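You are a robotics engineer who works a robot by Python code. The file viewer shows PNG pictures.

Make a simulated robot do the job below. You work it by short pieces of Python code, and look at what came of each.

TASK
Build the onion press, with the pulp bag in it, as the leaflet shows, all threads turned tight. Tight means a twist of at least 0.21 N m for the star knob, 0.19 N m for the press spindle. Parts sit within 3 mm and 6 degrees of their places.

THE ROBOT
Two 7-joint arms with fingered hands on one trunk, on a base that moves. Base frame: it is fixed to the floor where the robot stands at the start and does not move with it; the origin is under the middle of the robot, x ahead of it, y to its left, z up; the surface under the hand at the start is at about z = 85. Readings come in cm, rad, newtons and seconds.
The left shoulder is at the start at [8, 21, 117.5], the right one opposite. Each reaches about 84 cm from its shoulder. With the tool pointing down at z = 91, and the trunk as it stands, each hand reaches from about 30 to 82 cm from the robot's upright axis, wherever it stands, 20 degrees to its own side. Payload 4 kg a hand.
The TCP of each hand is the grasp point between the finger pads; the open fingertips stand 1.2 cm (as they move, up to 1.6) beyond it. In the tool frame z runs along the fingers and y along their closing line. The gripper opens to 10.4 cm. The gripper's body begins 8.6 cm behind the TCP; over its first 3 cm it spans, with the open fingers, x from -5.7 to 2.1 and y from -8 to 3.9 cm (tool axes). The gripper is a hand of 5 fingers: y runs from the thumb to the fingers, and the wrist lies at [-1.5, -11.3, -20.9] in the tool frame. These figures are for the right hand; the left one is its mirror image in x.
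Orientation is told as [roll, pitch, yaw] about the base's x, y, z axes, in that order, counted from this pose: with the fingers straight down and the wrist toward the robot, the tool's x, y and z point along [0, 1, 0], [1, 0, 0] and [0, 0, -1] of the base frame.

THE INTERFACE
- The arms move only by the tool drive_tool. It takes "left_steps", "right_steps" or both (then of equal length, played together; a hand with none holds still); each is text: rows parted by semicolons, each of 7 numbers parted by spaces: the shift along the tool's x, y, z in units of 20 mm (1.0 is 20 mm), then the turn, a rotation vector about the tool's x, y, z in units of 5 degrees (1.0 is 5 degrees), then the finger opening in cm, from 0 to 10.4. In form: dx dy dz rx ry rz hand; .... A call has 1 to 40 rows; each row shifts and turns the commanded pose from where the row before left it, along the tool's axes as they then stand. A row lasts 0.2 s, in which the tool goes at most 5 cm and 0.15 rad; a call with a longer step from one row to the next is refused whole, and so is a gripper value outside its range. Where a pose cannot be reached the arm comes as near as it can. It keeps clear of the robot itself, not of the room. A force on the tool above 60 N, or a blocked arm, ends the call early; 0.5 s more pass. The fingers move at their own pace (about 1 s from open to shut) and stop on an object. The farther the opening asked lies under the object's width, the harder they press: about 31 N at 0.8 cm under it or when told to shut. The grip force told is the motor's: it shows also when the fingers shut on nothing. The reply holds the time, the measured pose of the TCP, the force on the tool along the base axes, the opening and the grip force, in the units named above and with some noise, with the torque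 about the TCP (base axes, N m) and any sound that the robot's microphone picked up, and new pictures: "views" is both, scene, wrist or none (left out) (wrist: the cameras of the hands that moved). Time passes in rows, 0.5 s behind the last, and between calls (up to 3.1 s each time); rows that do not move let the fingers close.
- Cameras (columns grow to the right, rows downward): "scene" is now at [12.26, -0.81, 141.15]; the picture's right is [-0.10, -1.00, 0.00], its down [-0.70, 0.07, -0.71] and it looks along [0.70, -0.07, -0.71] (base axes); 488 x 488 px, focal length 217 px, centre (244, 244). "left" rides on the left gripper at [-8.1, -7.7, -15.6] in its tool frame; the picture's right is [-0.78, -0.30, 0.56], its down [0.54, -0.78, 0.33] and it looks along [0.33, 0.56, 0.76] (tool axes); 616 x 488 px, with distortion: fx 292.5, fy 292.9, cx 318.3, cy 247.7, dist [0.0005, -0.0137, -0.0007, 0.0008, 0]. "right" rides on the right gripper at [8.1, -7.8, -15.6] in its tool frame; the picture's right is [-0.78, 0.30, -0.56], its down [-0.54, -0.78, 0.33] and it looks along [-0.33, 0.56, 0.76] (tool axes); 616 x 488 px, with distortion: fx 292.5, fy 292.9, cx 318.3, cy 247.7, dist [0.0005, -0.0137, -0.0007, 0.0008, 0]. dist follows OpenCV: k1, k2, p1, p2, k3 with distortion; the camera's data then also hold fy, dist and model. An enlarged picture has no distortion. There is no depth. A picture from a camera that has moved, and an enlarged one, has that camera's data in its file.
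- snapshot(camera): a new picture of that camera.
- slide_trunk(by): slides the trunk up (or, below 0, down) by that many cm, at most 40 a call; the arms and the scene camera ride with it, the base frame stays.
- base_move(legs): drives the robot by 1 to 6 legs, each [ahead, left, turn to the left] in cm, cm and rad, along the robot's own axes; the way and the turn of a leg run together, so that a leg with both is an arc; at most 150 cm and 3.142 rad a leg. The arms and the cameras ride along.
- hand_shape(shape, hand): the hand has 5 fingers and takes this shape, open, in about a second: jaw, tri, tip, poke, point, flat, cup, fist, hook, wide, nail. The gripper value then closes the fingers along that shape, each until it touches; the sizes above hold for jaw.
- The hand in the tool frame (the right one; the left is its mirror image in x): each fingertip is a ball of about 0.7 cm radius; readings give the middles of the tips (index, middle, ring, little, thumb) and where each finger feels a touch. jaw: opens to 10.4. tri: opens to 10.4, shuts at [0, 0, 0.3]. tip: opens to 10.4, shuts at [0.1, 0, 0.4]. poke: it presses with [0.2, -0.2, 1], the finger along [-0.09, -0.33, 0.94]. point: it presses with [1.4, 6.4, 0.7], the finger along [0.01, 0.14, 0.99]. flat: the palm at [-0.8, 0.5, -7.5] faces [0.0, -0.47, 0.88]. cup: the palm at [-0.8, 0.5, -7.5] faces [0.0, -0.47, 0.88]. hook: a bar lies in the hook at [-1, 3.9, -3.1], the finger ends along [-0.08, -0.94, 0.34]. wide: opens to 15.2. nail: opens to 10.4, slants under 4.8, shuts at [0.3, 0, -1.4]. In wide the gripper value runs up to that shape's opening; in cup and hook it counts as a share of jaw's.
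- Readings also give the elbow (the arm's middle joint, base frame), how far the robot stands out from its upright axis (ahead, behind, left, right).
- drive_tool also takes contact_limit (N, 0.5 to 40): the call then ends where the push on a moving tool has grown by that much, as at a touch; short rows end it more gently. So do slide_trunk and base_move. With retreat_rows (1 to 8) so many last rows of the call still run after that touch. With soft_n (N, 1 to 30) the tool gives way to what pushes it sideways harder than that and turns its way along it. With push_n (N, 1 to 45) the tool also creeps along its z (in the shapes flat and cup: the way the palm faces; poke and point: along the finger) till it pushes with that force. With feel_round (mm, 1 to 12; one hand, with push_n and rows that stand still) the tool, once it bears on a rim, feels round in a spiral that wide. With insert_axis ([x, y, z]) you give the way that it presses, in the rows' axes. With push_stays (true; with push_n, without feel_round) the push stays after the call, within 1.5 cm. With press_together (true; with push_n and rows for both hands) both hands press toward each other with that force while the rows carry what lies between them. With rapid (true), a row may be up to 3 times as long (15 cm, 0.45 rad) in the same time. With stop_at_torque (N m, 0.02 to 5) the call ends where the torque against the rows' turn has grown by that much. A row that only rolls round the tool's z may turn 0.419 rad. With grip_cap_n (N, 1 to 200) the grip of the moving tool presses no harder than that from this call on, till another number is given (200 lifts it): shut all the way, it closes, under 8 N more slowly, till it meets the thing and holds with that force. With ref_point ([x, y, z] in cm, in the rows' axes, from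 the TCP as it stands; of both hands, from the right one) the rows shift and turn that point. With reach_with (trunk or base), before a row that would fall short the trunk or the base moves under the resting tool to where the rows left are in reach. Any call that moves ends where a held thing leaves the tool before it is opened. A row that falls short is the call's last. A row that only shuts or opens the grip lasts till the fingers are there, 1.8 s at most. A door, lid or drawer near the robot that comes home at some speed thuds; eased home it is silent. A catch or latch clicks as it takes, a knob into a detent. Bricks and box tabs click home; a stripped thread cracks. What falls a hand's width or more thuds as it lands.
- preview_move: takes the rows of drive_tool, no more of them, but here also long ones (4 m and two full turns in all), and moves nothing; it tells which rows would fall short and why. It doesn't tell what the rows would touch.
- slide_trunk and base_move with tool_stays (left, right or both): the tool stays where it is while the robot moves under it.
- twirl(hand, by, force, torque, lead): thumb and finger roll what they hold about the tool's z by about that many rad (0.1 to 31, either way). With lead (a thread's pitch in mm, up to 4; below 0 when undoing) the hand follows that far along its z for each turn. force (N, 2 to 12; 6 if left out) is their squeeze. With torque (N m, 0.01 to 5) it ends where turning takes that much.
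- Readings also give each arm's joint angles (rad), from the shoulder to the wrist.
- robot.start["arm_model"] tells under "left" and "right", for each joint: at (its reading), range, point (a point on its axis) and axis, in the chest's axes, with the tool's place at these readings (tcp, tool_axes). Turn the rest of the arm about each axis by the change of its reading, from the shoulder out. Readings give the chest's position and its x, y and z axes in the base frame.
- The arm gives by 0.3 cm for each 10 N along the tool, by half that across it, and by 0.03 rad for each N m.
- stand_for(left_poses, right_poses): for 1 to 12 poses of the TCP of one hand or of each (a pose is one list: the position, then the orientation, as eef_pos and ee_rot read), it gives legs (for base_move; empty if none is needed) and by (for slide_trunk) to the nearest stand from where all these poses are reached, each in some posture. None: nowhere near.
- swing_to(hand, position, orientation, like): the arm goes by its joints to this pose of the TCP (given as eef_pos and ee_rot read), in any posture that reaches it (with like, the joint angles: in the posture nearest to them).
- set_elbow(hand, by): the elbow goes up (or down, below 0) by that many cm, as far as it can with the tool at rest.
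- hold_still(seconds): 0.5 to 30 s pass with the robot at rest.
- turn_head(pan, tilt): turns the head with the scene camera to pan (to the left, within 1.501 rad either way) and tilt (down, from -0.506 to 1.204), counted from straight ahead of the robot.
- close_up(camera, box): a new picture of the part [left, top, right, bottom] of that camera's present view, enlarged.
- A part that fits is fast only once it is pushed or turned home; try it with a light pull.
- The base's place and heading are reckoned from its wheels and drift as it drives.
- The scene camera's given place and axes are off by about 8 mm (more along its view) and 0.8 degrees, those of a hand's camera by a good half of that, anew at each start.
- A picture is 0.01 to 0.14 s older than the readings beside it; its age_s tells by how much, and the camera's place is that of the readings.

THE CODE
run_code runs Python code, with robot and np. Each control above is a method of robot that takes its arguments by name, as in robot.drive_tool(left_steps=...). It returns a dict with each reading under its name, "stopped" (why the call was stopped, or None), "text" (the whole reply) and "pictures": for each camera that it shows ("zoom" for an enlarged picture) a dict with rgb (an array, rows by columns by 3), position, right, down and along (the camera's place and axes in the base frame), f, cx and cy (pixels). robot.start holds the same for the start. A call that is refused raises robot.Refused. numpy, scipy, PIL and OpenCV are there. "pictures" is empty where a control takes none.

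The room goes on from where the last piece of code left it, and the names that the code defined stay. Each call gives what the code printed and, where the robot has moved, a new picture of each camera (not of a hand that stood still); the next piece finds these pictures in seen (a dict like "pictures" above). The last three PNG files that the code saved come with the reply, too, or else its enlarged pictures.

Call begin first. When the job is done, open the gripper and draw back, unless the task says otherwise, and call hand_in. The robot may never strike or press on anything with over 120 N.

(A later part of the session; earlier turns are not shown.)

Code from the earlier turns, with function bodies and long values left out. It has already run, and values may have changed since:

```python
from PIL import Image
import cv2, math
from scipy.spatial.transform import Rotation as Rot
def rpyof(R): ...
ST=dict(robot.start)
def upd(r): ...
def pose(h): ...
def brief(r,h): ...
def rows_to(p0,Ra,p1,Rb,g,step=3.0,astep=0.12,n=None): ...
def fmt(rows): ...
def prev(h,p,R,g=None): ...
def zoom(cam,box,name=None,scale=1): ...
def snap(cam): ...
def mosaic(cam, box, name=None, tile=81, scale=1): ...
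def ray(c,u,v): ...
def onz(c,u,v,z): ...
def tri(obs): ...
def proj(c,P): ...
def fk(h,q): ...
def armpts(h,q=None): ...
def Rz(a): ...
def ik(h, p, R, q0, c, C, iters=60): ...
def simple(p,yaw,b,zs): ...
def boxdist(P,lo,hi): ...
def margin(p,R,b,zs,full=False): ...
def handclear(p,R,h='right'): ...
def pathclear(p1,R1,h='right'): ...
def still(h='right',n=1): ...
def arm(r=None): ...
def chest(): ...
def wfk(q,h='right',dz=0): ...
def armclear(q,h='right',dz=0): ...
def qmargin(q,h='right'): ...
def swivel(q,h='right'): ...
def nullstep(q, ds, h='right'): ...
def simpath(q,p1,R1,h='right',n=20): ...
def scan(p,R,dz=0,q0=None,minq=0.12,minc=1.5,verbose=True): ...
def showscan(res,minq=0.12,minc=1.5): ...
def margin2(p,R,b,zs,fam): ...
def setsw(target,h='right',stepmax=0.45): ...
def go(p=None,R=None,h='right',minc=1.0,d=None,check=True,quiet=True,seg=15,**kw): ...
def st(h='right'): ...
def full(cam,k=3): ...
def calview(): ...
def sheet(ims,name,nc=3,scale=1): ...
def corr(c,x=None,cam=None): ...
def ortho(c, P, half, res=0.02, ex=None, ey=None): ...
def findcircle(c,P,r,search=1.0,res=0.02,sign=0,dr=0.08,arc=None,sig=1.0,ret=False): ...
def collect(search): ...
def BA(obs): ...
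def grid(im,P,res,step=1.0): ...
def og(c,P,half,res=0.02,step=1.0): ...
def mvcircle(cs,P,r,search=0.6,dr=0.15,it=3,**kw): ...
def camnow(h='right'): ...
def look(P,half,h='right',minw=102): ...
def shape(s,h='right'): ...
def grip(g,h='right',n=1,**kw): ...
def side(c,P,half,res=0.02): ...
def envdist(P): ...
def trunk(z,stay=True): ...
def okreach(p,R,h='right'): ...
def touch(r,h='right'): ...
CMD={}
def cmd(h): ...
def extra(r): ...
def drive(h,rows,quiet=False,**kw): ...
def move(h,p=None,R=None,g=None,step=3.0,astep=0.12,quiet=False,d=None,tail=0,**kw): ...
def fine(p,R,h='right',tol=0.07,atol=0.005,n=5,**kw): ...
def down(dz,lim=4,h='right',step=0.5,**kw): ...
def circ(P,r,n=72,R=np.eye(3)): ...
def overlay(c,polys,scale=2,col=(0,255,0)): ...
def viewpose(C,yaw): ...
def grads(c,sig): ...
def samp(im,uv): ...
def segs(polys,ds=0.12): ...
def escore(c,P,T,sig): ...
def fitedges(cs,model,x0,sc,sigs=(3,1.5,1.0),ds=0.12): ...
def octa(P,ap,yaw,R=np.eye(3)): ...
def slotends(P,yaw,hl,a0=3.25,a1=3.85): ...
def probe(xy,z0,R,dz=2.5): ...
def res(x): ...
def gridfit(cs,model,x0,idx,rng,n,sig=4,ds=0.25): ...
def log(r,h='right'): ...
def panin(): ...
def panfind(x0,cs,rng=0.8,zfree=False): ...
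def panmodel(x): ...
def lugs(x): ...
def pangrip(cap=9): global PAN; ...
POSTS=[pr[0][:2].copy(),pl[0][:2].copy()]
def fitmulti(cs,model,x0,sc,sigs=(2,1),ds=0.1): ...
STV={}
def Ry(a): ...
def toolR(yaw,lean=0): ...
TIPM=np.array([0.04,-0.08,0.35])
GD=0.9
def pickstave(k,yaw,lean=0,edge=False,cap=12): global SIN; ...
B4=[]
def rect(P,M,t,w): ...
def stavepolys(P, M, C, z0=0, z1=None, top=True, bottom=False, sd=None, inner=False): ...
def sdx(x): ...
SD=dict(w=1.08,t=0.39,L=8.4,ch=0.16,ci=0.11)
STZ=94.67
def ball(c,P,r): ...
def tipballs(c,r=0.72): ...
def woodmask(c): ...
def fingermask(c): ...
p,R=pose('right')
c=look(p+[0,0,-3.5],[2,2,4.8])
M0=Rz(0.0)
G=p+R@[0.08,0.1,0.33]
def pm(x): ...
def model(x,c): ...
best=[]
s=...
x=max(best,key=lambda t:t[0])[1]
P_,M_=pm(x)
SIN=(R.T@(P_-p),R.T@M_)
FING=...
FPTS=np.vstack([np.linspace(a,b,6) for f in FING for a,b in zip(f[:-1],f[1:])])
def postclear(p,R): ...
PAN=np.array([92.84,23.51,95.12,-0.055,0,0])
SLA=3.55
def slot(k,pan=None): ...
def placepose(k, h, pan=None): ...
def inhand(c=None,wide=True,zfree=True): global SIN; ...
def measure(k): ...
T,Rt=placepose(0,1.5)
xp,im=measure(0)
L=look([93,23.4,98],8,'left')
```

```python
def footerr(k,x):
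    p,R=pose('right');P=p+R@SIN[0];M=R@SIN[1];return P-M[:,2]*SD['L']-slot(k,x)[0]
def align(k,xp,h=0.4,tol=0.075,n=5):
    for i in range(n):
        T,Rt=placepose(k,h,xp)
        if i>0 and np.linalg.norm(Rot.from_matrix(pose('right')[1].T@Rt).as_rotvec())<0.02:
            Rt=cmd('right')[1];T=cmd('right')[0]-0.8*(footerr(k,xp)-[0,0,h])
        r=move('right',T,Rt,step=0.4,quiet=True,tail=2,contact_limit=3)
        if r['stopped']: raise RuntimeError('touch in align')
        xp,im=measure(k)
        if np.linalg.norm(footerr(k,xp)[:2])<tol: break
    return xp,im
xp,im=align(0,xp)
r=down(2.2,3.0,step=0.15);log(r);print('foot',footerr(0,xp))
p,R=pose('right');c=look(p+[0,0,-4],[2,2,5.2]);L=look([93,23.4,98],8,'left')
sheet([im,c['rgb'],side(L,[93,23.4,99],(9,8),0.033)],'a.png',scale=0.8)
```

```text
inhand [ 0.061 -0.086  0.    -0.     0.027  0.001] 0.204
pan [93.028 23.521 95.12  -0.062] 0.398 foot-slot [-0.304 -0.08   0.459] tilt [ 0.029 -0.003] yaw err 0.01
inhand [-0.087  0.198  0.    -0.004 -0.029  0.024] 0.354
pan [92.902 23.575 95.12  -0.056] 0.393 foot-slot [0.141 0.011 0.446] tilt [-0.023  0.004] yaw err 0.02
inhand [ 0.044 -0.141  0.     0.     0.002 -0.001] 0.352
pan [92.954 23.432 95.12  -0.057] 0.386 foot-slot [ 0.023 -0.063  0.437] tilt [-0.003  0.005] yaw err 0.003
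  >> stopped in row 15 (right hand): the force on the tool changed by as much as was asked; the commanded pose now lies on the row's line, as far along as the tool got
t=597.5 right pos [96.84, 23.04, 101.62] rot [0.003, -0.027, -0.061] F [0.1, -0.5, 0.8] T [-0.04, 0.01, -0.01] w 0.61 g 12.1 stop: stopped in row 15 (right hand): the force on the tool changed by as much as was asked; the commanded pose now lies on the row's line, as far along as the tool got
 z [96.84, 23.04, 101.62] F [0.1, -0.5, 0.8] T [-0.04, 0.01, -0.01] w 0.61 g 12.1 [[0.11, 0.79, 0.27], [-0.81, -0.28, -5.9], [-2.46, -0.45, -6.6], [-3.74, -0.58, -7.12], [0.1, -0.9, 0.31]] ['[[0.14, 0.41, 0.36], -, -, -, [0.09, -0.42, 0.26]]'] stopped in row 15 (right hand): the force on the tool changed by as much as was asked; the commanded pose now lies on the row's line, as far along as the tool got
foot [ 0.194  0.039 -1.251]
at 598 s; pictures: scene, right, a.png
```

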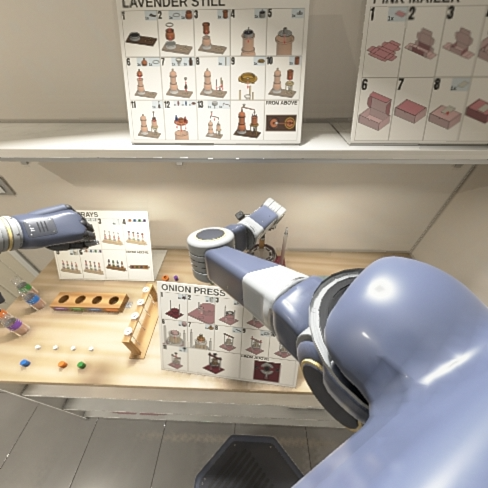

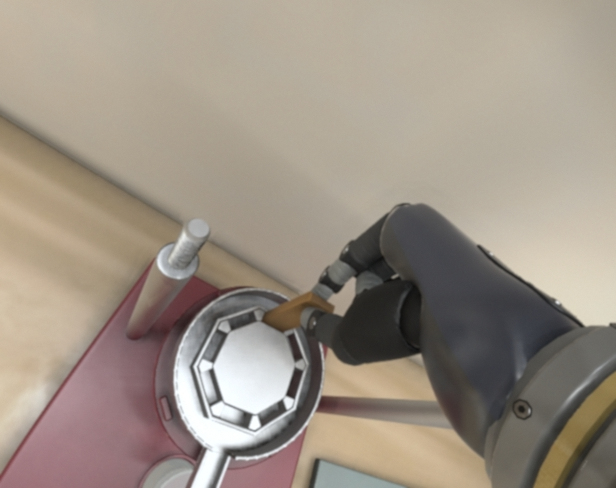

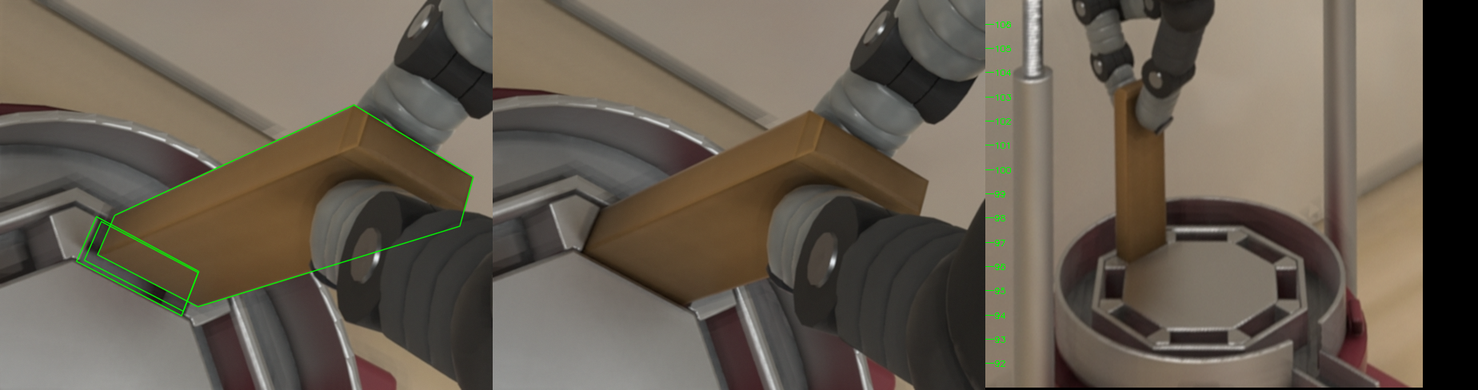

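```python
PLACED={}
def standing(k,cs,xp=None):
    S,a=slot(k,xp)
    def pm(x):
        M=Rot.from_rotvec([x[0],x[1],0]).as_matrix()@Rz(a);return S+[x[3],x[4],0]+M[:,2]*x[2],M
    x,s=fitmulti(cs,lambda x,c:stavepolys(*pm(x),c['position'],z1=6.9),[0,0,7.05,0,0],[.01,.01,.08,.03,.03],sigs=(5,3,1.5))
    P,M=pm(x);print(f'standing {k}: top',P,'height',round(x[2],2),'tilt',M[:2,2],round(s,3));return P,M
def release(k,g=1.9):
    r=grip(g,n=2,quiet=True);r=move('right',d=[0,0,2.8],step=0.7,quiet=True,tail=1,contact_limit=3)
    if r['stopped']: raise RuntimeError('touch on lift')
    S,a=slot(k);c=look(S+[0,0,3.5],[2,2,4.5]);P,M=standing(k,[c]);PLACED[k]=(P,M)
    return overlay(c,stavepolys(P,M,c['position'],z1=6.9),1)
def leave():
    p,R=pose('right');go([84,min(max(p[1],20),26),max(p[2],105)],R,minc=0.5);go([78,14,105],R)
im2=release(0)
leave();go([72,-2,104],[0,0,-0.3]);trunk(143)
def pickstave(k,yaw,lean=0,edge=False,cap=12):
    x=STV[k].copy();x[2]=STZ;R=toolR(x[3]+yaw,lean);g0=3.3 if edge else 2.0
    T=np.array([x[0],x[1],STZ-GD])-R@TIPM
    grip(g0,quiet=True);go(T+[0,0,6],R);okreach(T,R);go(T+[0,0,2.6],R,step=1.5);fine(T+[0,0,2.6],R,n=2)
    a=look([x[0],x[1],93],2.5);mod=lambda x,c:stavepolys(x[:3],Rz(x[3]),c['position'],z1=5)
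    x2=gridfit([a],lambda x:mod(x,a),x,[0,1],[0.3,0.3],[7,7],5,0.2)
    x2,s=fitmulti([a],mod,x2,[.04,.04,0,0],sigs=(4,1.5));print('stave',(x2-x)[:2],round(s,3))
    if np.linalg.norm(x2-x)<0.45 and s>0.27: T=np.array([x2[0],x2[1],STZ-GD])-R@TIPM
    else: x2=x
    im0=overlay(a,mod(x2,a),1)
    r=move('right',T,R,step=0.5,contact_limit=3,quiet=True)
    if r['stopped']: raise RuntimeError('hit')
    fine(T,R,n=3,tol=0.08)
    r=grip(0,n=3,grip_cap_n=cap,quiet=True);print(r['right_width'],r['right_grip_force'],touch(r))
    p,R=pose('right');global SIN
    SIN=(R.T@(np.array([x2[0],x2[1],STZ])-p),R.T@Rz(x[3]))
    r=move('right',d=[0,0,2.4],step=0.4,quiet=True)
    r=move('right',d=[0,0,7.5],step=1.5,quiet=True);st()
    return im0
go([64,-8,103],[0,0,-1.2]);st()
im0=pickstave('b4',-np.pi/2,lean=0.26,edge=True)
go([76,-4,105],None);still();im1=inhand()
sheet([im2,im0,im1],'a.png',scale=0.8)
```

```text
standing 0: top [ 96.534  23.218 102.005] height 6.89 tilt [-0.006 -0.   ] 0.351
right pos [ 64.01  -7.94 102.97] rot [ 0.004 -0.002 -1.202] F [0.0, 1.2, -0.1] w 2.02 g 0.0 | sw -1.51 qm 0.46(j3) clr [10.7  9.2 11.2 12.3] zs 142.99
stave [-0.019  0.216] 0.399
1.91 12.3 ['right_touch: [[0.11, 1.15, 0.38], -, -, -, [-0.02, -1.15, 0.2]]']
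right pos [ 60.16  -9.77 104.01] rot [-0.265 -0.003 -1.608] F [-0.1, 0.2, -0.3] w 1.91 g 12.4 | sw -1.84 qm 0.76(j3) clr [12.2 10.7 10.2 12.7] zs 142.91
inhand [ 0.043 -0.001  0.009 -0.     0.004 -0.011] 0.459
at 627 s; pictures: scene, right, left, a.png
```

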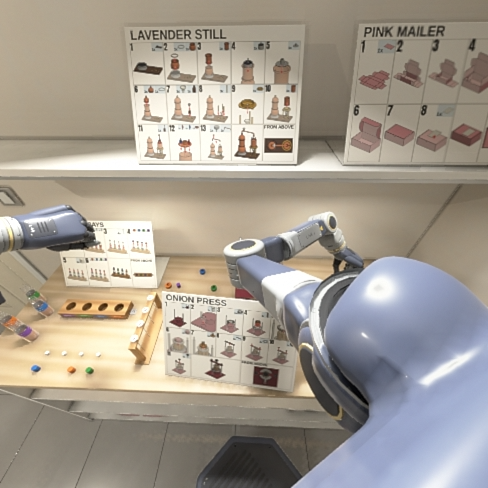

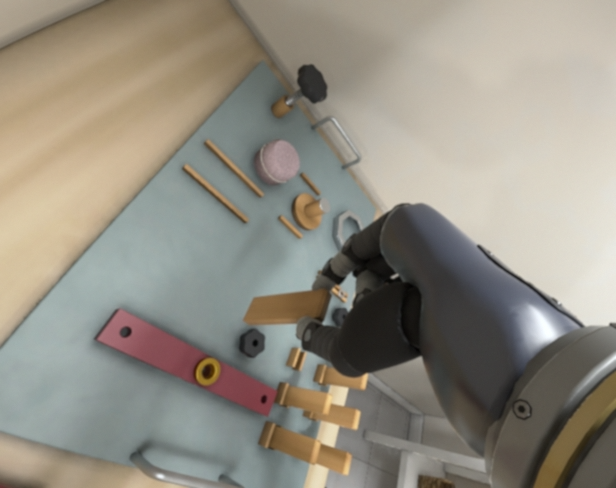

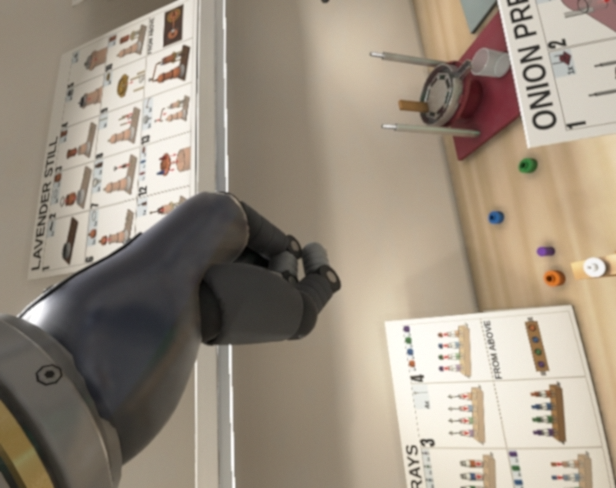

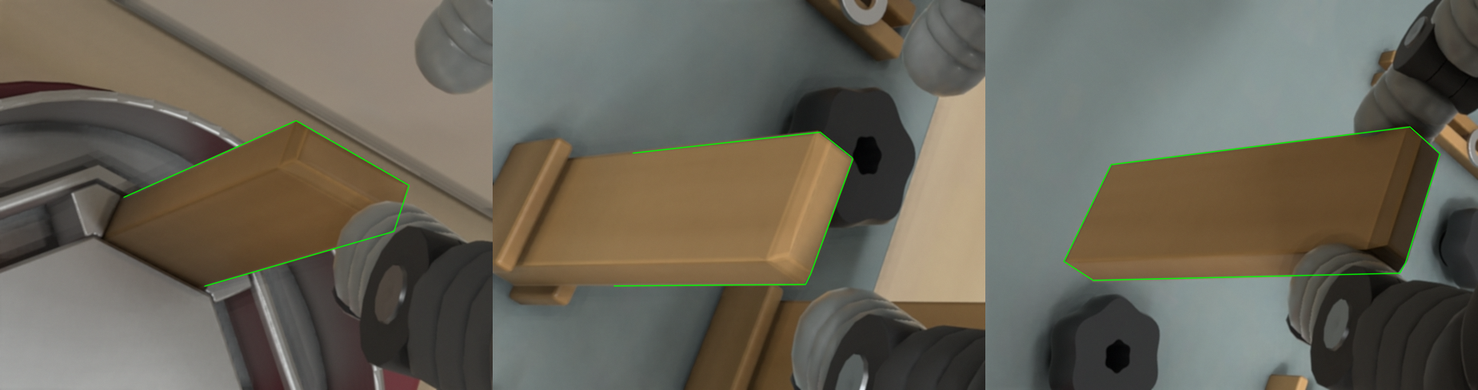

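```python
def measure(k):
    global SIN
    still();p,R=pose('right');cp=look(PAN[:3],[5.5,5.5,0.5])
    x,s=fitedges([cp],lambda x:panmodel(x)[:-1],PAN,[.05,.05,0,.01,0,0],sigs=(4,2,1))
    P0=p+R@SIN[0];c=look(P0+[0,0,-5],[2,2,5.2]);old=SIN;s2=inhand(c,wide=False,zfree=False,q=True)
    if s2<0.3: SIN=old;s2=inhand(c,wide=True,zfree=False,q=True)
    P=p+R@SIN[0];M=R@SIN[1];foot=P-M[:,2]*SD['L'];S,a=slot(k,x)
    print('pan',x[[0,1,3]],round(s,2),round(s2,2),'foot-slot',foot-S,'tilt',M[:2,2],'yaw',round(float(np.angle(np.exp(2j*(math.atan2(M[1,0],M[0,0])-a)))/2),3))
    im=overlay(c,stavepolys(P,M,c['position'])+[rect(S,Rz(a),0.45,1.145),rect([foot[0],foot[1],S[2]],M,0.39,1.08)],1)
    return x,im
def inhand(c=None,wide=True,zfree=True,q=False):
    global SIN
    p,R=pose('right');P0=p+R@SIN[0];M0=R@SIN[1]
    if c is None: c=look(P0+[0,0,-4.4],[2,2,4.8])
    G=P0-M0[:,2]*GD
    def pm(x):
        M=Rot.from_rotvec(x[3:6]).as_matrix()@M0;return G+x[:3]+M[:,2]*GD,M
    def model(x,c): return stavepolys(*pm(x),c['position'])
    res=[]
    for d in ([[0,0],[.15,0],[-.15,0],[0,.15],[0,-.15]] if wide else [[0,0]]):
        x=np.r_[d,0,0,0,0.]
        if wide: x=gridfit([c],lambda x:model(x,c),x,[3,4],[0.09,0.09] if zfree else [0.03,0.03],[7,7] if zfree else [3,3],5,0.25)
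        x,s=fitmulti([c],model,x,[.03,.03,.05*zfree,.008,.008,.02],sigs=(5,3,1.5) if wide else (4,2.5,1.5));res.append((s-0.02*abs(x[2]),x))
    s,x=max(res,key=lambda t:t[0]);P,M=pm(x);SIN=(R.T@(P-p),R.T@M)
    if q: return s
    print('inhand',x,round(s,3));return overlay(c,model(x,c),1)
def placepose(k,h,pan=None):
    S,a=slot(k,pan);best=None
    for a_ in (a,a+np.pi):
        R=Rz(a_)@SIN[1].T;yw=math.atan2(R[1,1],R[0,1])
        if abs(yw)<1.2: best=R
    return S+[0,0,h+SD['L']]-best@SIN[0],best
def approach(k,via=None):
    T,Rt=placepose(k,1.5);pc=min(postclear(T+[0,0,-d],Rt) for d in (0,1.5,3));print('target',T,rpyof(Rt),'post clearance',round(pc,2))
    assert pc>0.3
    go([77,6,105],Rt);trunk(138);go([80,18,105],Rt)
    pts=[[84,T[1],T[2]]] if via is None else [[v[0],v[1],T[2]] for v in via]
    for w in pts+[T]:
        p0=pose('right')[0];assert min(postclear(p0+t*(np.array(w)-p0),Rt) for t in np.linspace(0,1,12))>0.3
        go(w,Rt,step=1.5,contact_limit=3,minc=0.3)
    still();st()
    return measure(k)
def insert(k,xp):
    xp,im=align(k,xp)
    r=down(2.2,3.0,step=0.15);e=footerr(k,xp);print('foot',e,touch(r))
    return im,e
xp,im=approach(6)
im,e=insert(6,xp)
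p,R=pose('right');c=look(p+[0,0,-4],[2,2,5.2]);L=look([93,23.4,98],8,'left')
sheet([im,c['rgb'],side(L,[93,23.4,99],(9,8),0.033)],'a.png',scale=0.8)
```

```text
target [ 92.84   19.802 104.4  ] [-0.261 -0.005 -0.046] post clearance 1.03
right pos [ 92.83  19.76 104.44] rot [-0.264 -0.005 -0.044] F [0.0, 0.3, -0.2] w 1.93 g 11.7 | sw -1.89 qm 1.00(j2) clr [12.  10.5  8.9  3.6] zs 137.95
pan [92.923 23.547 -0.056] 0.38 0.39 foot-slot [-0.114 -0.025  1.529] tilt [0.009 0.002] yaw 0.021
pan [92.954 23.609 -0.057] 0.34 0.4 foot-slot [-0.046 -0.002  0.397] tilt [ 0.001 -0.002] yaw 0.016
  >> stopped in row 15 (right hand): the force on the tool changed by as much as was asked; the commanded pose now lies on the row's line, as far along as the tool got
t=646.5 right pos [92.89, 19.91, 101.42] rot [-0.266, -0.018, -0.064] F [0.1, -0.7, 1.7] T [0.03, -0.01, 0.01] w 1.93 g 11.9 stop: stopped in row 15 (right hand): the force on the tool changed by as much as was asked; the commanded pose now lies on the row's line, as far along as the tool got
foot [-0.026  0.058 -1.483] ['right_touch: [[0.13, 1.06, 0.47], -, -, -, [0.1, -1.06, 0.22]]']
at 647 s; pictures: scene, right, left, a.png
```

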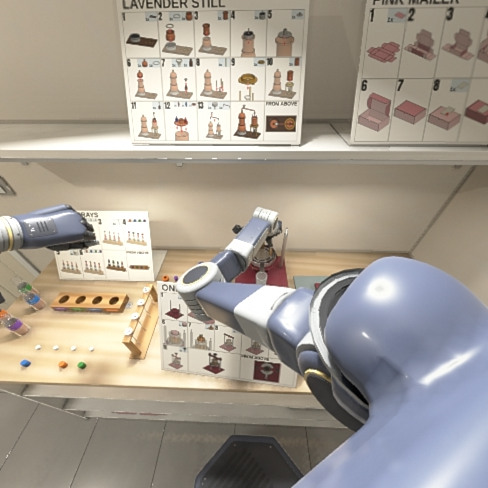

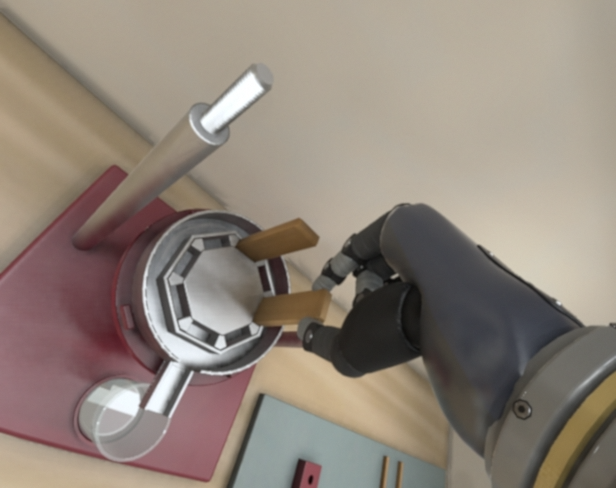

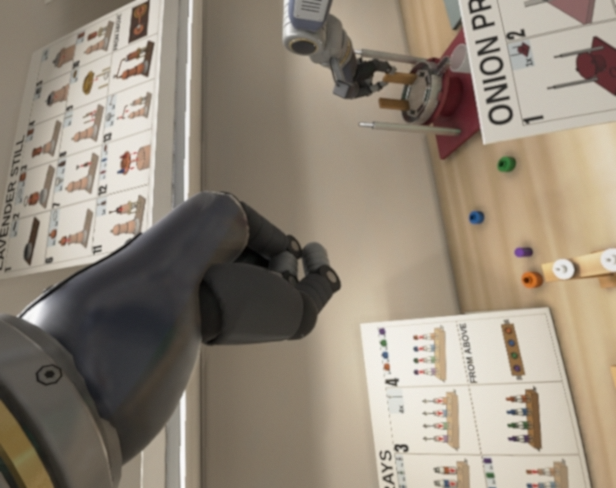

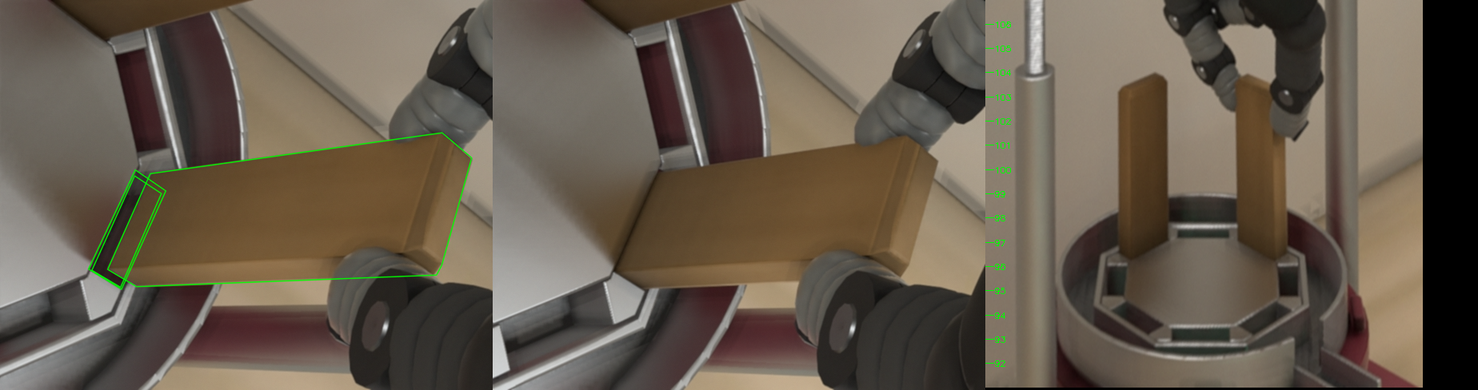

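```python
def approach(k,inside=False,short=1.3):
    T,Rt=placepose(k,1.3);S,a=slot(k);rad=np.array([np.cos(a),np.sin(a),0]);pc=min(postclear(T+[0,0,-d],Rt) for d in (0,1.5,3));print('target',T,rpyof(Rt),'post clearance',round(pc,2))
    assert pc>0.3
    go([77,6,105],Rt);trunk(138)
    if not -1.8<swivel(ST['right_joint angles'])<-1.3: setsw(-1.55)
    go([80,18,105],Rt)
    if inside: C=T-SLA*rad;pts=[[84,C[1],T[2]],C,T-short*rad]
    elif short>0: pts=[[84,(T+short*rad)[1],T[2]],T+short*rad]
    else: pts=[[84,T[1],T[2]],T]
    for w in pts:
        p0=pose('right')[0];assert min(postclear(p0+t*(np.array(w)-p0),Rt) for t in np.linspace(0,1,12))>0.3
        go(w,Rt,step=1.5,contact_limit=3,minc=0.3)
    xp,im=measure(k);st()
    if short>0:
        T,Rt=placepose(k,1.0,xp);d=(-1 if inside else 1)*rad
        move('right',T+d*short,Rt,step=0.4,quiet=True,tail=1);r=move('right',T,Rt,step=0.25,quiet=True,contact_limit=2.5,tail=1)
        if r['stopped']: raise RuntimeError('touch')
        xp,im=measure(k)
    return xp,im
def fetch(name,yaw=0,lean=0,edge=False):
    leave();go([72,-2,104],[0,0,-0.3 if edge else 0]);trunk(143)
    if edge: go([64,-8,103],[0,0,-1.2])
    if not -1.8<swivel(ST['right_joint angles'])<-1.3: setsw(-1.55)
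    im0=pickstave(name,yaw,lean,edge)
    go([76,-4,105],None);still();im1=inhand();return im0,im1
def show3(im):
    p,R=pose('right');c=look(p+[0,0,-4],[2,2,5.2]);L=look([93,23.4,98],8,'left');return [im,c['rgb'],side(L,[93,23.4,99],(10,8),0.033)]
im2=release(6,3.3)
im0,im1=fetch('f3',0,0.26)
xp,im=approach(7,True)
im,e=insert(7,xp)
sheet([im2,im0,im1]+show3(im),'a.png',scale=0.6)
```

```text
standing 6: top [ 92.638  19.894 102.086] height 6.97 tilt [ 0.019 -0.038] 0.412
swivel -1.67
stave [-0.118  0.192] 0.413
0.49 12.1 ['right_touch: [[0.14, 0.2, 0.41], -, -, -, [0.0, -0.57, 0.18]]']
right pos [ 54.2   -4.63 103.94] rot [-0.253  0.002 -0.035] F [-0.1, -0.2, -0.9] w 0.59 g 12.3 | sw -2.02 qm 0.33(j6) clr [ 8.9  7.4  9.4 15.7] zs 143.07
inhand [-0.29   0.292 -0.062  0.038  0.072  0.028] 0.403
target [ 95.289  20.467 104.37 ] [-0.295 -0.073 -0.868] post clearance 1.86
Traceback (most recent call last):
  File "code74", line 31, in <module>
    xp,im=approach(7,True)
          ~~~~~~~~^^^^^^^^
  File "code74", line 6, in approach
    if not -1.8<swivel(ST['right_joint angles'])<-1.3: setsw(-1.55)
                                                       ~~~~~^^^^^^^
  File "code19", line 7, in setsw
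    if armclear(q,h).min()<1 or qmargin(q,h).min()<0.0: raise RuntimeError(f'setsw blocked {swivel(q,h)} {armclear(q,h)} {q}')
                                                        ^^^^^^^^^^^^^^^^^^^^^^^^^^^^^^^^^^^^^^^^^^^^^^^^^^^^^^^^^^^^^^^^^^^^^^
RuntimeError: setsw blocked -1.5701755763597003 [17.249 15.749 10.918  9.483] [-0.114  1.331  1.841  1.663  1.463  0.621 -3.023]
at 680 s; pictures: scene, right, 825_zoom.png, 839_zoom.png, 848_zoom.png
```

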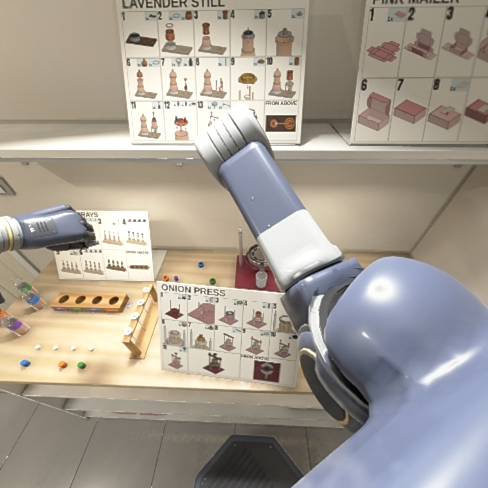

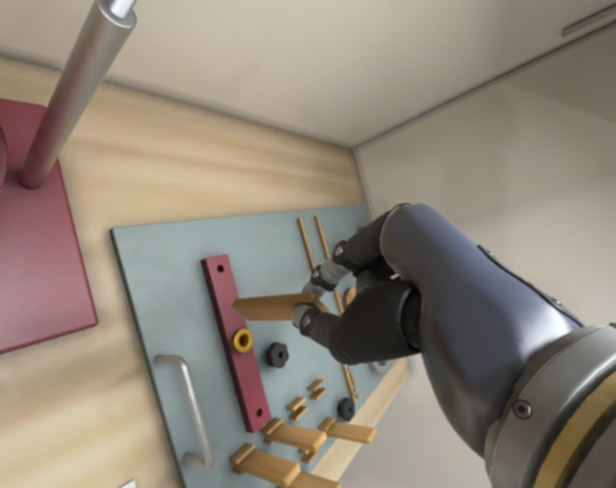

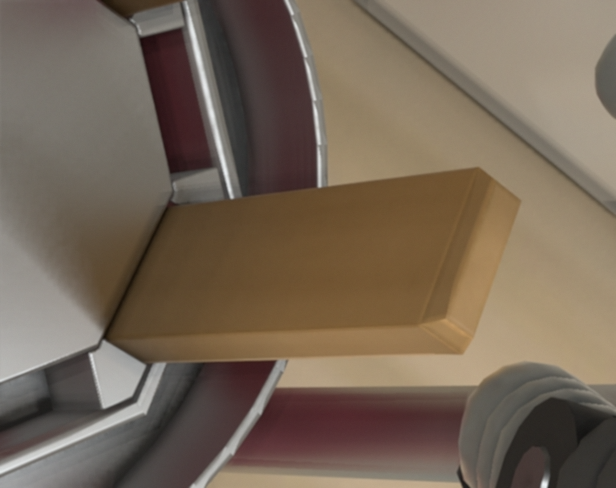

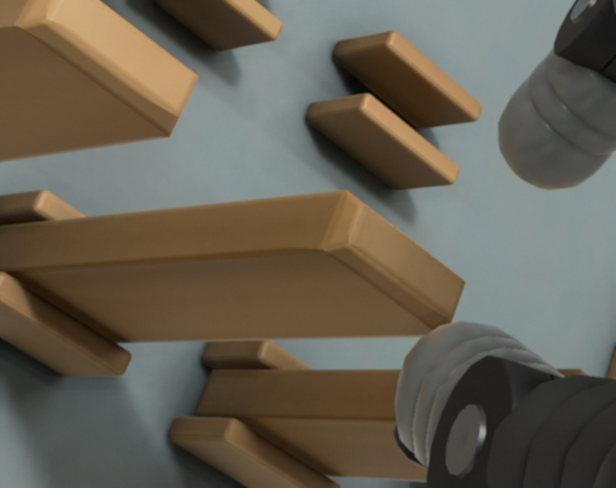

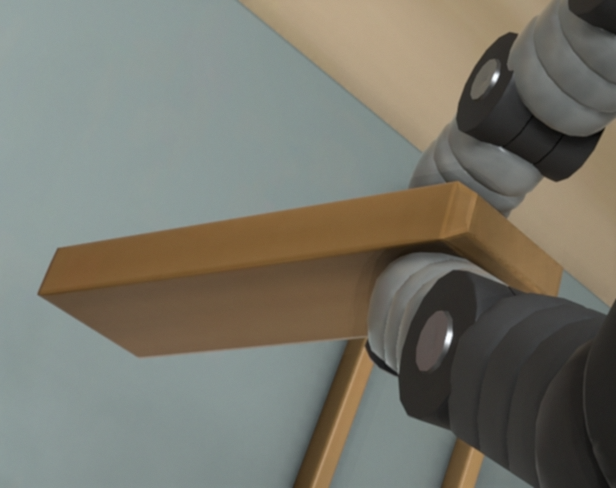

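```python
st();q=np.array(ST['right_joint angles']);print(q,ST['right_elbow'],ST['right_fingertips'])
for d in (-1,1):
    qq=q.copy()
    for i in range(6):
        qq=nullstep(qq,d*0.25);print(round(swivel(qq),2),qq,'qm',qmargin(qq).min().round(2),armclear(qq))
T,Rt=placepose(7,1.3)
print(showscan(scan(T,Rt)));print([(round(s,2),np.round(q_[4:],2).tolist()) for s,m,c,q_ in scan(T,Rt)[4:13]])
```

```text
right pos [ 77.08   5.97 105.04] rot [-0.295 -0.074 -0.865] F [0.0, -0.5, 0.4] w 0.32 g 11.8 | sw -0.59 qm 0.01(j3) clr [13.8 12.3  7.3  9.5] zs 137.95
[ 0.295  1.915  2.552  1.665 -0.827  0.29  -1.328] [61.77, 31.72, 149.78] [[0.69, 0.7, 0.47], [-0.92, -0.15, -5.9], [-2.52, -0.42, -6.62], [-3.64, -0.55, -7.03], [0.58, -1.01, 0.31]]
-0.83 [ 0.154  1.803  2.351  1.665 -0.03   0.213 -1.983] qm 0.21 [14.273 12.773  8.3    9.46 ]
-1.09 [ 0.03   1.652  2.155  1.664  0.847  0.295 -2.704] qm 0.3 [15.881 14.381  9.694  9.463]
-1.35 [-0.061  1.482  1.978  1.664  1.264  0.465 -2.961] qm 0.04 [18.157 16.657 10.76   9.466]
-1.61 [-0.122  1.304  1.817  1.664  1.493  0.649 -3.029] qm -0.03 [16.655 15.155 10.774  9.469]
-1.86 [-0.155  1.122  1.659  1.664  1.661  0.835 -3.027] qm -0.02 [13.305 11.805  8.894  9.472]
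-2.11 [-0.156  0.937  1.491  1.664  1.807  1.017 -2.989] qm 0.01 [11.327  9.827  6.715  9.474]
-0.33 [ 0.481  2.002  2.799  1.665 -1.253  0.458 -1.061] qm -0.23 [13.814 12.314  6.597  9.46 ]
-0.08 [ 0.683  2.041  3.057  1.665 -1.485  0.64  -0.989] qm -0.49 [13.419 11.919  6.257  9.463]
0.17 [ 0.891  2.033  3.32   1.664 -1.654  0.826 -0.989] qm -0.75 [13.354 11.854  6.272  9.466]
0.42 [ 1.085  1.977  3.572  1.664 -1.801  1.009 -1.026] qm -1.01 [13.298 11.798  6.645  9.469]
0.67 [ 1.255  1.88   3.801  1.664 -1.942  1.186 -1.087] qm -1.24 [13.097 11.597  7.384  9.472]
0.92 [ 1.393  1.752  4.004  1.664 -2.087  1.353 -1.171] qm -1.44 [13.691 12.191  8.477  9.474]
cccccccccc.........ccccccccccccc
[(-2.18, [-1.69, -1.28, 0.99]), (-1.99, [-1.88, -1.24, 1.0]), (-1.79, [-2.08, -1.19, 1.02]), (-1.59, [-2.28, -1.15, 1.05]), (-1.4, [-2.49, -1.12, 1.09]), (-1.2, [-2.7, -1.1, 1.13]), (-1.01, [-2.91, -1.08, 1.18]), (-0.81, [-3.13, -1.08, 1.24]), (-0.61, [2.94, -1.08, 1.29])]
at 680 s; pictures: none, as the robot has not moved
```

```python
def swingq(qt,h='right',run=True,maxdev=4):
    q0=np.array(ST[h+'_joint angles']);p,R=pose(h);c,C=chest();pm_,Rm,_,_=wfk(q0,h)
    qt,e=ik(h,pm_,Rm,qt,c,C);path=[q0+t*(qt-q0) for t in np.linspace(0,1,21)]
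    dev=max(np.linalg.norm(wfk(q,h)[0]-pm_) for q in path);zmin=min(wfk(q,h)[0][2] for q in path);cl=np.min([armclear(q,h) for q in path],0)
    print('dev',round(dev,1),'zmin',round(zmin,1),cl,qt)
    if run and dev<maxdev and cl.min()>2:
        r=upd(robot.swing_to(hand=h,position=[float(x) for x in p],orientation=[float(x) for x in rpyof(R)],like=[float(x) for x in qt]));CMD.pop(h,None);print(extra(r),r[h+'_joint angles'])
go(d=[0,0,2.5]);st()
swingq([-0.114,1.331,1.841,1.663,-1.68,-0.62,0.12],maxdev=8);st()
T,Rt=placepose(7,1.3);qs,e=simpath(np.array(ST['right_joint angles']),[80,18,105],Rt);qs2,e=simpath(qs[-1],T,Rt)
print([ (round(swivel(q),2),round(q[5],2)) for q in (qs+qs2)[::5]],armclear(qs2[-1]),handclear(T,Rt),handclear(T-[0,0,3],Rt))
im1=inhand();Image.fromarray(im1).save('a.png')
```

```text
right pos [ 77.08   6.   107.55] rot [-0.295 -0.074 -0.865] F [-0.2, -0.1, -0.7] w 0.32 g 11.6 | sw -0.90 qm 0.31(j3) clr [15.7 14.2  7.6  7.5] zs 137.89
dev 8.6 zmin 107.3 [15.651 14.151  7.604  7.49 ] [-0.121  1.384  1.8    1.698 -1.706 -0.656  0.083]
right pos [ 77.08   6.   107.55] rot [-0.295 -0.074 -0.865] F [-0.2, -0.1, -0.7] w 0.32 g 11.6 | sw -0.90 qm 0.31(j3) clr [15.7 14.2  7.6  7.5] zs 137.89
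[(-0.91, np.float64(0.27)), (-0.95, np.float64(0.35)), (-0.98, np.float64(0.43)), (-1.0, np.float64(0.52)), (-1.02, np.float64(0.61)), (-1.04, np.float64(0.71)), (-1.05, np.float64(0.82)), (-1.07, np.float64(0.95))] [12.096 10.596  5.002  1.387] [4.526 4.068 6.586 4.876 4.906 5.502 6.998 1.389] [4.526 4.068 6.586 3.813 3.029 2.672 5.799 1.389]
inhand [ 0.038 -0.047 -0.21  -0.008 -0.06  -0.078] 0.425
at 682 s; pictures: scene, right, a.png
```

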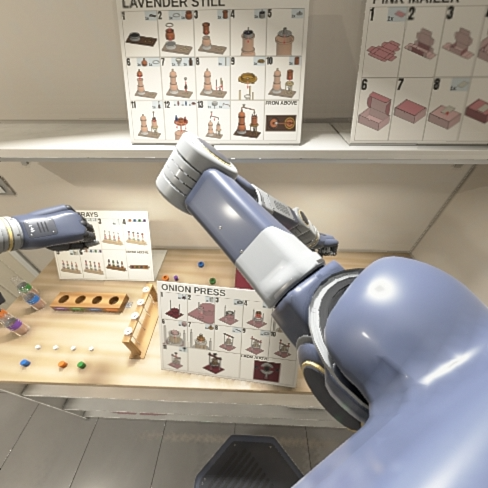

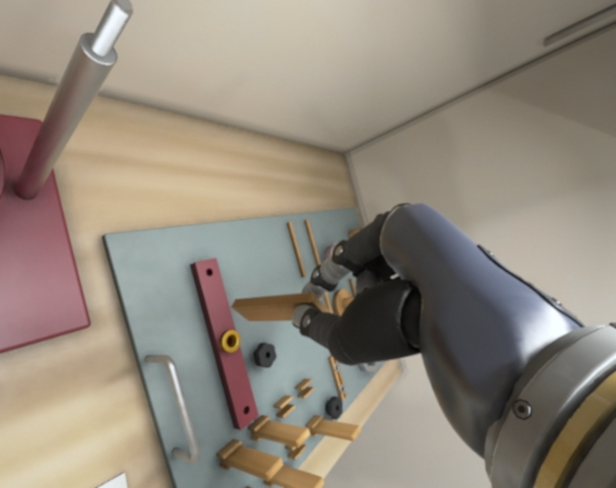

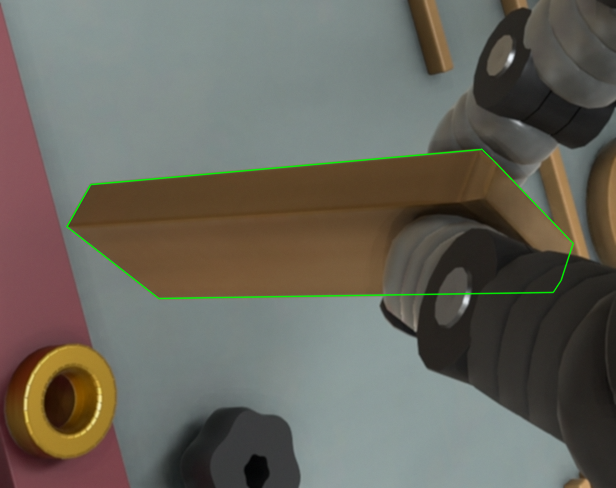

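```python
def approach(k,inside=False,short=1.3,start=True):
    T,Rt=placepose(k,1.3);S,a=slot(k);rad=np.array([np.cos(a),np.sin(a),0]);pc=min(postclear(T+[0,0,-d],Rt) for d in (0,1.5,3));print('target',T,rpyof(Rt),'post clearance',round(pc,2))
    assert pc>0.3
    if start:
        # keep the hand's yaw at 0 or more till it is in front of the press
        yw=math.atan2(Rt[1,1],Rt[0,1]);R1=Rz(max(0,-yw))@Rt
        go([77,6,105],R1);trunk(138)
        if not -1.9<swivel(ST['right_joint angles'])<-1.3: setsw(-1.65)
        go([83,22,105],R1);go([85,22.5,105],Rt)
    else: go([80,18,105],Rt)
    if inside: C=T-SLA*rad;pts=[[85,C[1],T[2]],C,T-short*rad]
    elif short>0: pts=[[85,(T+short*rad)[1],T[2]],T+short*rad]
    else: pts=[[85,T[1],T[2]],T]
    for w in pts:
        p0=pose('right')[0];assert min(postclear(p0+t*(np.array(w)-p0),Rt) for t in np.linspace(0,1,12))>0.3
        go(w,Rt,step=1.5,contact_limit=3,minc=0.3)
    xp,im=measure(k);st()
    if short>0:
        T,Rt=placepose(k,1.0,xp);d=(-1 if inside else 1)*rad
        move('right',T+d*short,Rt,step=0.4,quiet=True,tail=1);r=move('right',T,Rt,step=0.25,quiet=True,contact_limit=2.5,tail=1)
        if r['stopped']: raise RuntimeError('touch')
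        xp,im=measure(k)
    return xp,im
xp,im=approach(7,True,start=False)
im,e=insert(7,xp)
sheet([im2]+show3(im),'a.png',nc=4,scale=0.6)
```

```text
target [ 95.318  20.515 104.572] [-0.334 -0.027 -0.789] post clearance 2.35
pan [92.851 23.546 -0.063] 0.41 0.41 foot-slot [-1.353  1.283  1.335] tilt [0.07  0.072] yaw 0.194
right pos [ 94.32  21.65 104.57] rot [-0.337 -0.031 -0.787] F [0.0, 0.0, 0.4] w 0.32 g 11.8 | sw -1.04 qm 0.43(j3) clr [12.5 11.   4.4  2.9] zs 137.71
pan [93.001 23.596 -0.064] 0.39 0.31 foot-slot [-0.088  0.211  0.988] tilt [0.01  0.002] yaw 0.033
pan [93.179 23.583 -0.054] 0.39 0.29 foot-slot [0.233 0.504 0.476] tilt [-0.075 -0.103] yaw -0.096
pan [92.993 23.456 -0.062] 0.4 0.33 foot-slot [0.511 0.606 0.421] tilt [-0.025 -0.051] yaw 0.042
pan [93.026 23.396 -0.065] 0.4 0.35 foot-slot [0.74  1.46  0.545] tilt [-0.083 -0.212] yaw 0.001
  >> right hand out of reach, approached as far as the arm can: row 1 (row 1: joint 4 at its end (1 is at the shoulder); short by 0.2 cm and 0.105 rad)
pan [93.102 23.577 -0.06 ] 0.4 0.35 foot-slot [0.83  1.748 0.595] tilt [-0.101 -0.246] yaw 0.025
  >> right hand out of reach, approached as far as the arm can: row 1 (row 1: joint 4 at its end (1 is at the shoulder); short by 0.2 cm and 0.087 rad)
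pan [93.118 23.607 -0.059] 0.41 0.33 foot-slot [1.007 2.048 0.8  ] tilt [-0.135 -0.269] yaw 0.034
Traceback (most recent call last):
  File "code77", line 26, in <module>
    im,e=insert(7,xp)
         ~~~~~~^^^^^^
  File "code73", line 46, in insert
    r=down(2.2,3.0,step=0.15);e=footerr(k,xp);print('foot',e,touch(r))
  File "code34", line 44, in down
    p,R=cmd(h);okreach(p+[0,0,-dz],R,h);r=move(h,p+[0,0,-dz],R,step=step,contact_limit=lim,quiet=True,**kw);brief(r,h);return r
               ~~~~~~~^^^^^^^^^^^^^^^^^
  File "code32", line 5, in okreach
    if e>0.1 or min(x[3] for x in qs)<0.4 or qmargin(q,h).min()<0.03: raise RuntimeError(f'reach: {e} {q}')
                                                                      ^^^^^^^^^^^^^^^^^^^^^^^^^^^^^^^^^^^^^
RuntimeError: reach: 0.43098828394297845 [ 0.436  1.28   2.023  0.035  0.261  1.412 -1.839]
at 703 s; pictures: scene, right, 883_zoom.png, 886_zoom.png, 887_zoom.png
```

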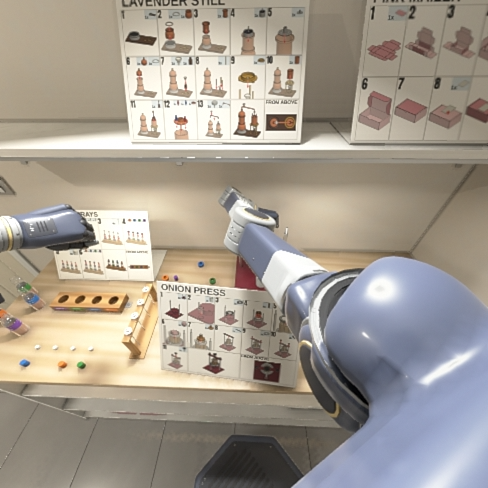

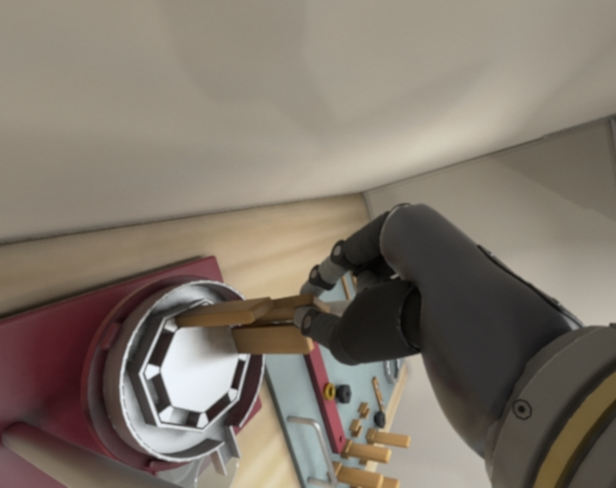

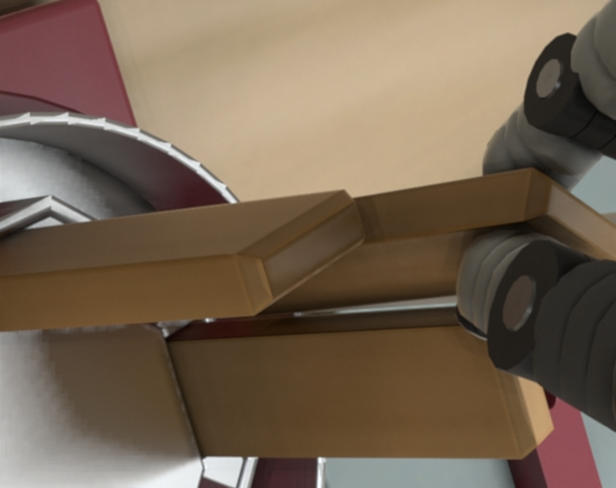

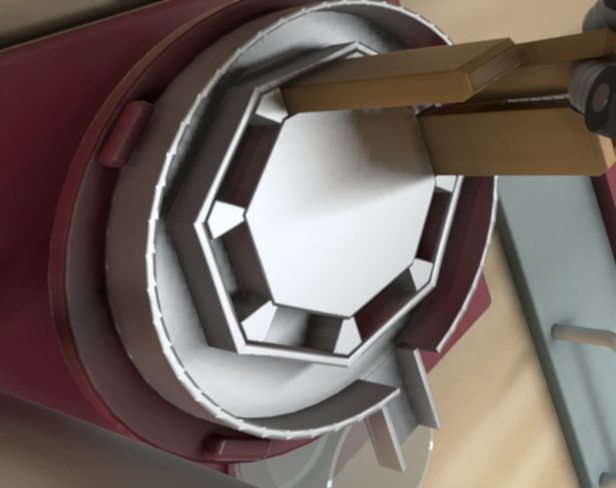

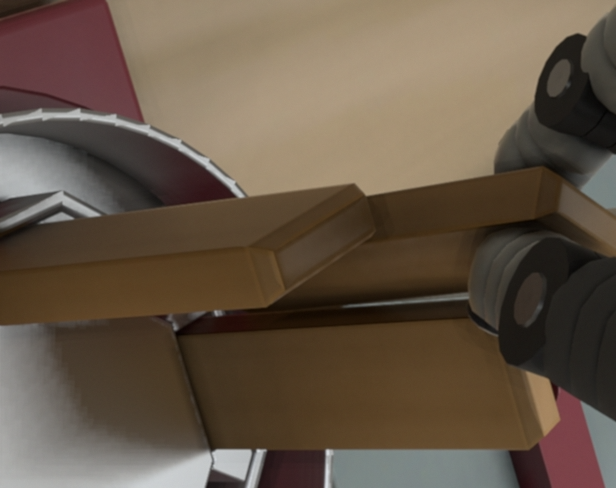

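```python
st();print(ST['right_fingertips'],ST['right_joint angles'],handclear(*pose('right')),postclear(*pose('right')))
L=look([93,23.4,100],10,'left');S_=look([93,23.4,100],10,'scene')
sheet([side(L,[93,23.4,102],(12,11),0.035),cv2.resize(S_['rgb'],(628,628))],'a.png')
```

```text
right pos [ 95.23  19.95 103.83] rot [-0.414 -0.121 -0.952] F [0.2, 0.1, 0.2] w 0.32 g 12.2 | sw -1.12 qm 0.02(j4) clr [11.5 10.   6.1 -0.7] zs 137.71
[[0.78, 0.73, 0.36], [-0.92, -0.15, -5.9], [-2.52, -0.42, -6.62], [-3.64, -0.55, -7.03], [0.51, -0.98, 0.34]] [0.428, 1.323, 2.026, 0.059, 0.264, 1.436, -1.873] [ 4.047  3.937  6.643  4.239  3.73   3.853  4.615 -0.834] 2.3390599966922276
at 703 s; pictures: a.png
```

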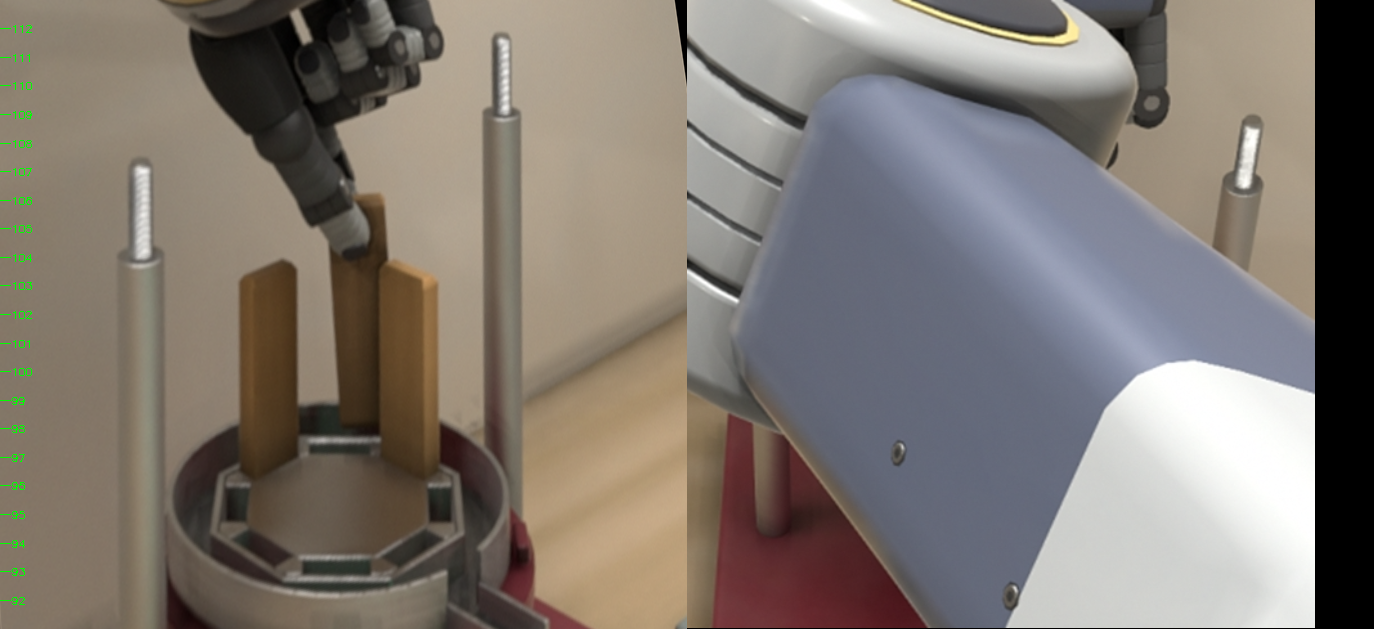

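```python
r=upd(robot.slide_trunk(by=7,contact_limit=3));print(r['stopped']);CMD.pop('right',None);st()
p,R=pose('right')
r=move('right',p+[-3,0.3,0],R,step=0.25,quiet=True);st()
r=move('right',[85,21,109],R,step=1,quiet=True);st()
trunk(137)
p,R=pose('right');R1=toolR(-0.84,0.26);go([84,21,107],R1);still();st()
p,R=pose('right');SIN=(R.T@np.array([0,0,GD])+[0.62,-0.12,0.35],R.T@Rz(-0.84))
im1=inhand();im1=inhand();print(SIN)
L=look([90,23.4,100],10,'left')
sheet([im1,side(L,[90,23.4,101],(10,8),0.033)],'a.png')
```

```text
None
right pos [ 95.16  19.79 110.71] rot [-0.411 -0.12  -0.954] F [-0.2, 0.3, 0.1] w 0.32 g 11.4 | sw -1.12 qm 0.04(j4) clr [ 9.8  8.3  0.6 -0.5] zs 144.52
right pos [ 91.98  20.07 110.88] rot [-0.412 -0.122 -0.954] F [0.4, -0.1, 0.2] w 0.32 g 12.1 | sw -1.14 qm 0.49(j4) clr [12.8 11.3  0.4  2.7] zs 144.52
right pos [ 84.71  20.95 109.09] rot [-0.412 -0.122 -0.954] F [-0.4, -0.3, 0.0] w 0.32 g 12.2 | sw -1.12 qm 0.45(j3) clr [17.8 16.3  3.8  5.2] zs 144.71
right pos [ 83.75  20.97 107.13] rot [-0.264  0.002 -0.841] F [1.3, -0.3, 0.2] w 0.32 g 12.6 | sw -0.96 qm 0.38(j3) clr [19.1 17.6  4.6  4.8] zs 137.12
inhand [-0.274 -0.192  0.1    0.138  0.012  0.146] 0.422
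inhand [0.001 0.005 0.008 0.    0.    0.   ] 0.423
(array([-0.022, -0.06 , -0.513]), array([[ 0.172,  0.928, -0.33 ],
       [ 0.983, -0.142,  0.114],
       [ 0.059, -0.344, -0.937]]))
at 717 s; pictures: scene, right, left, a.png
```

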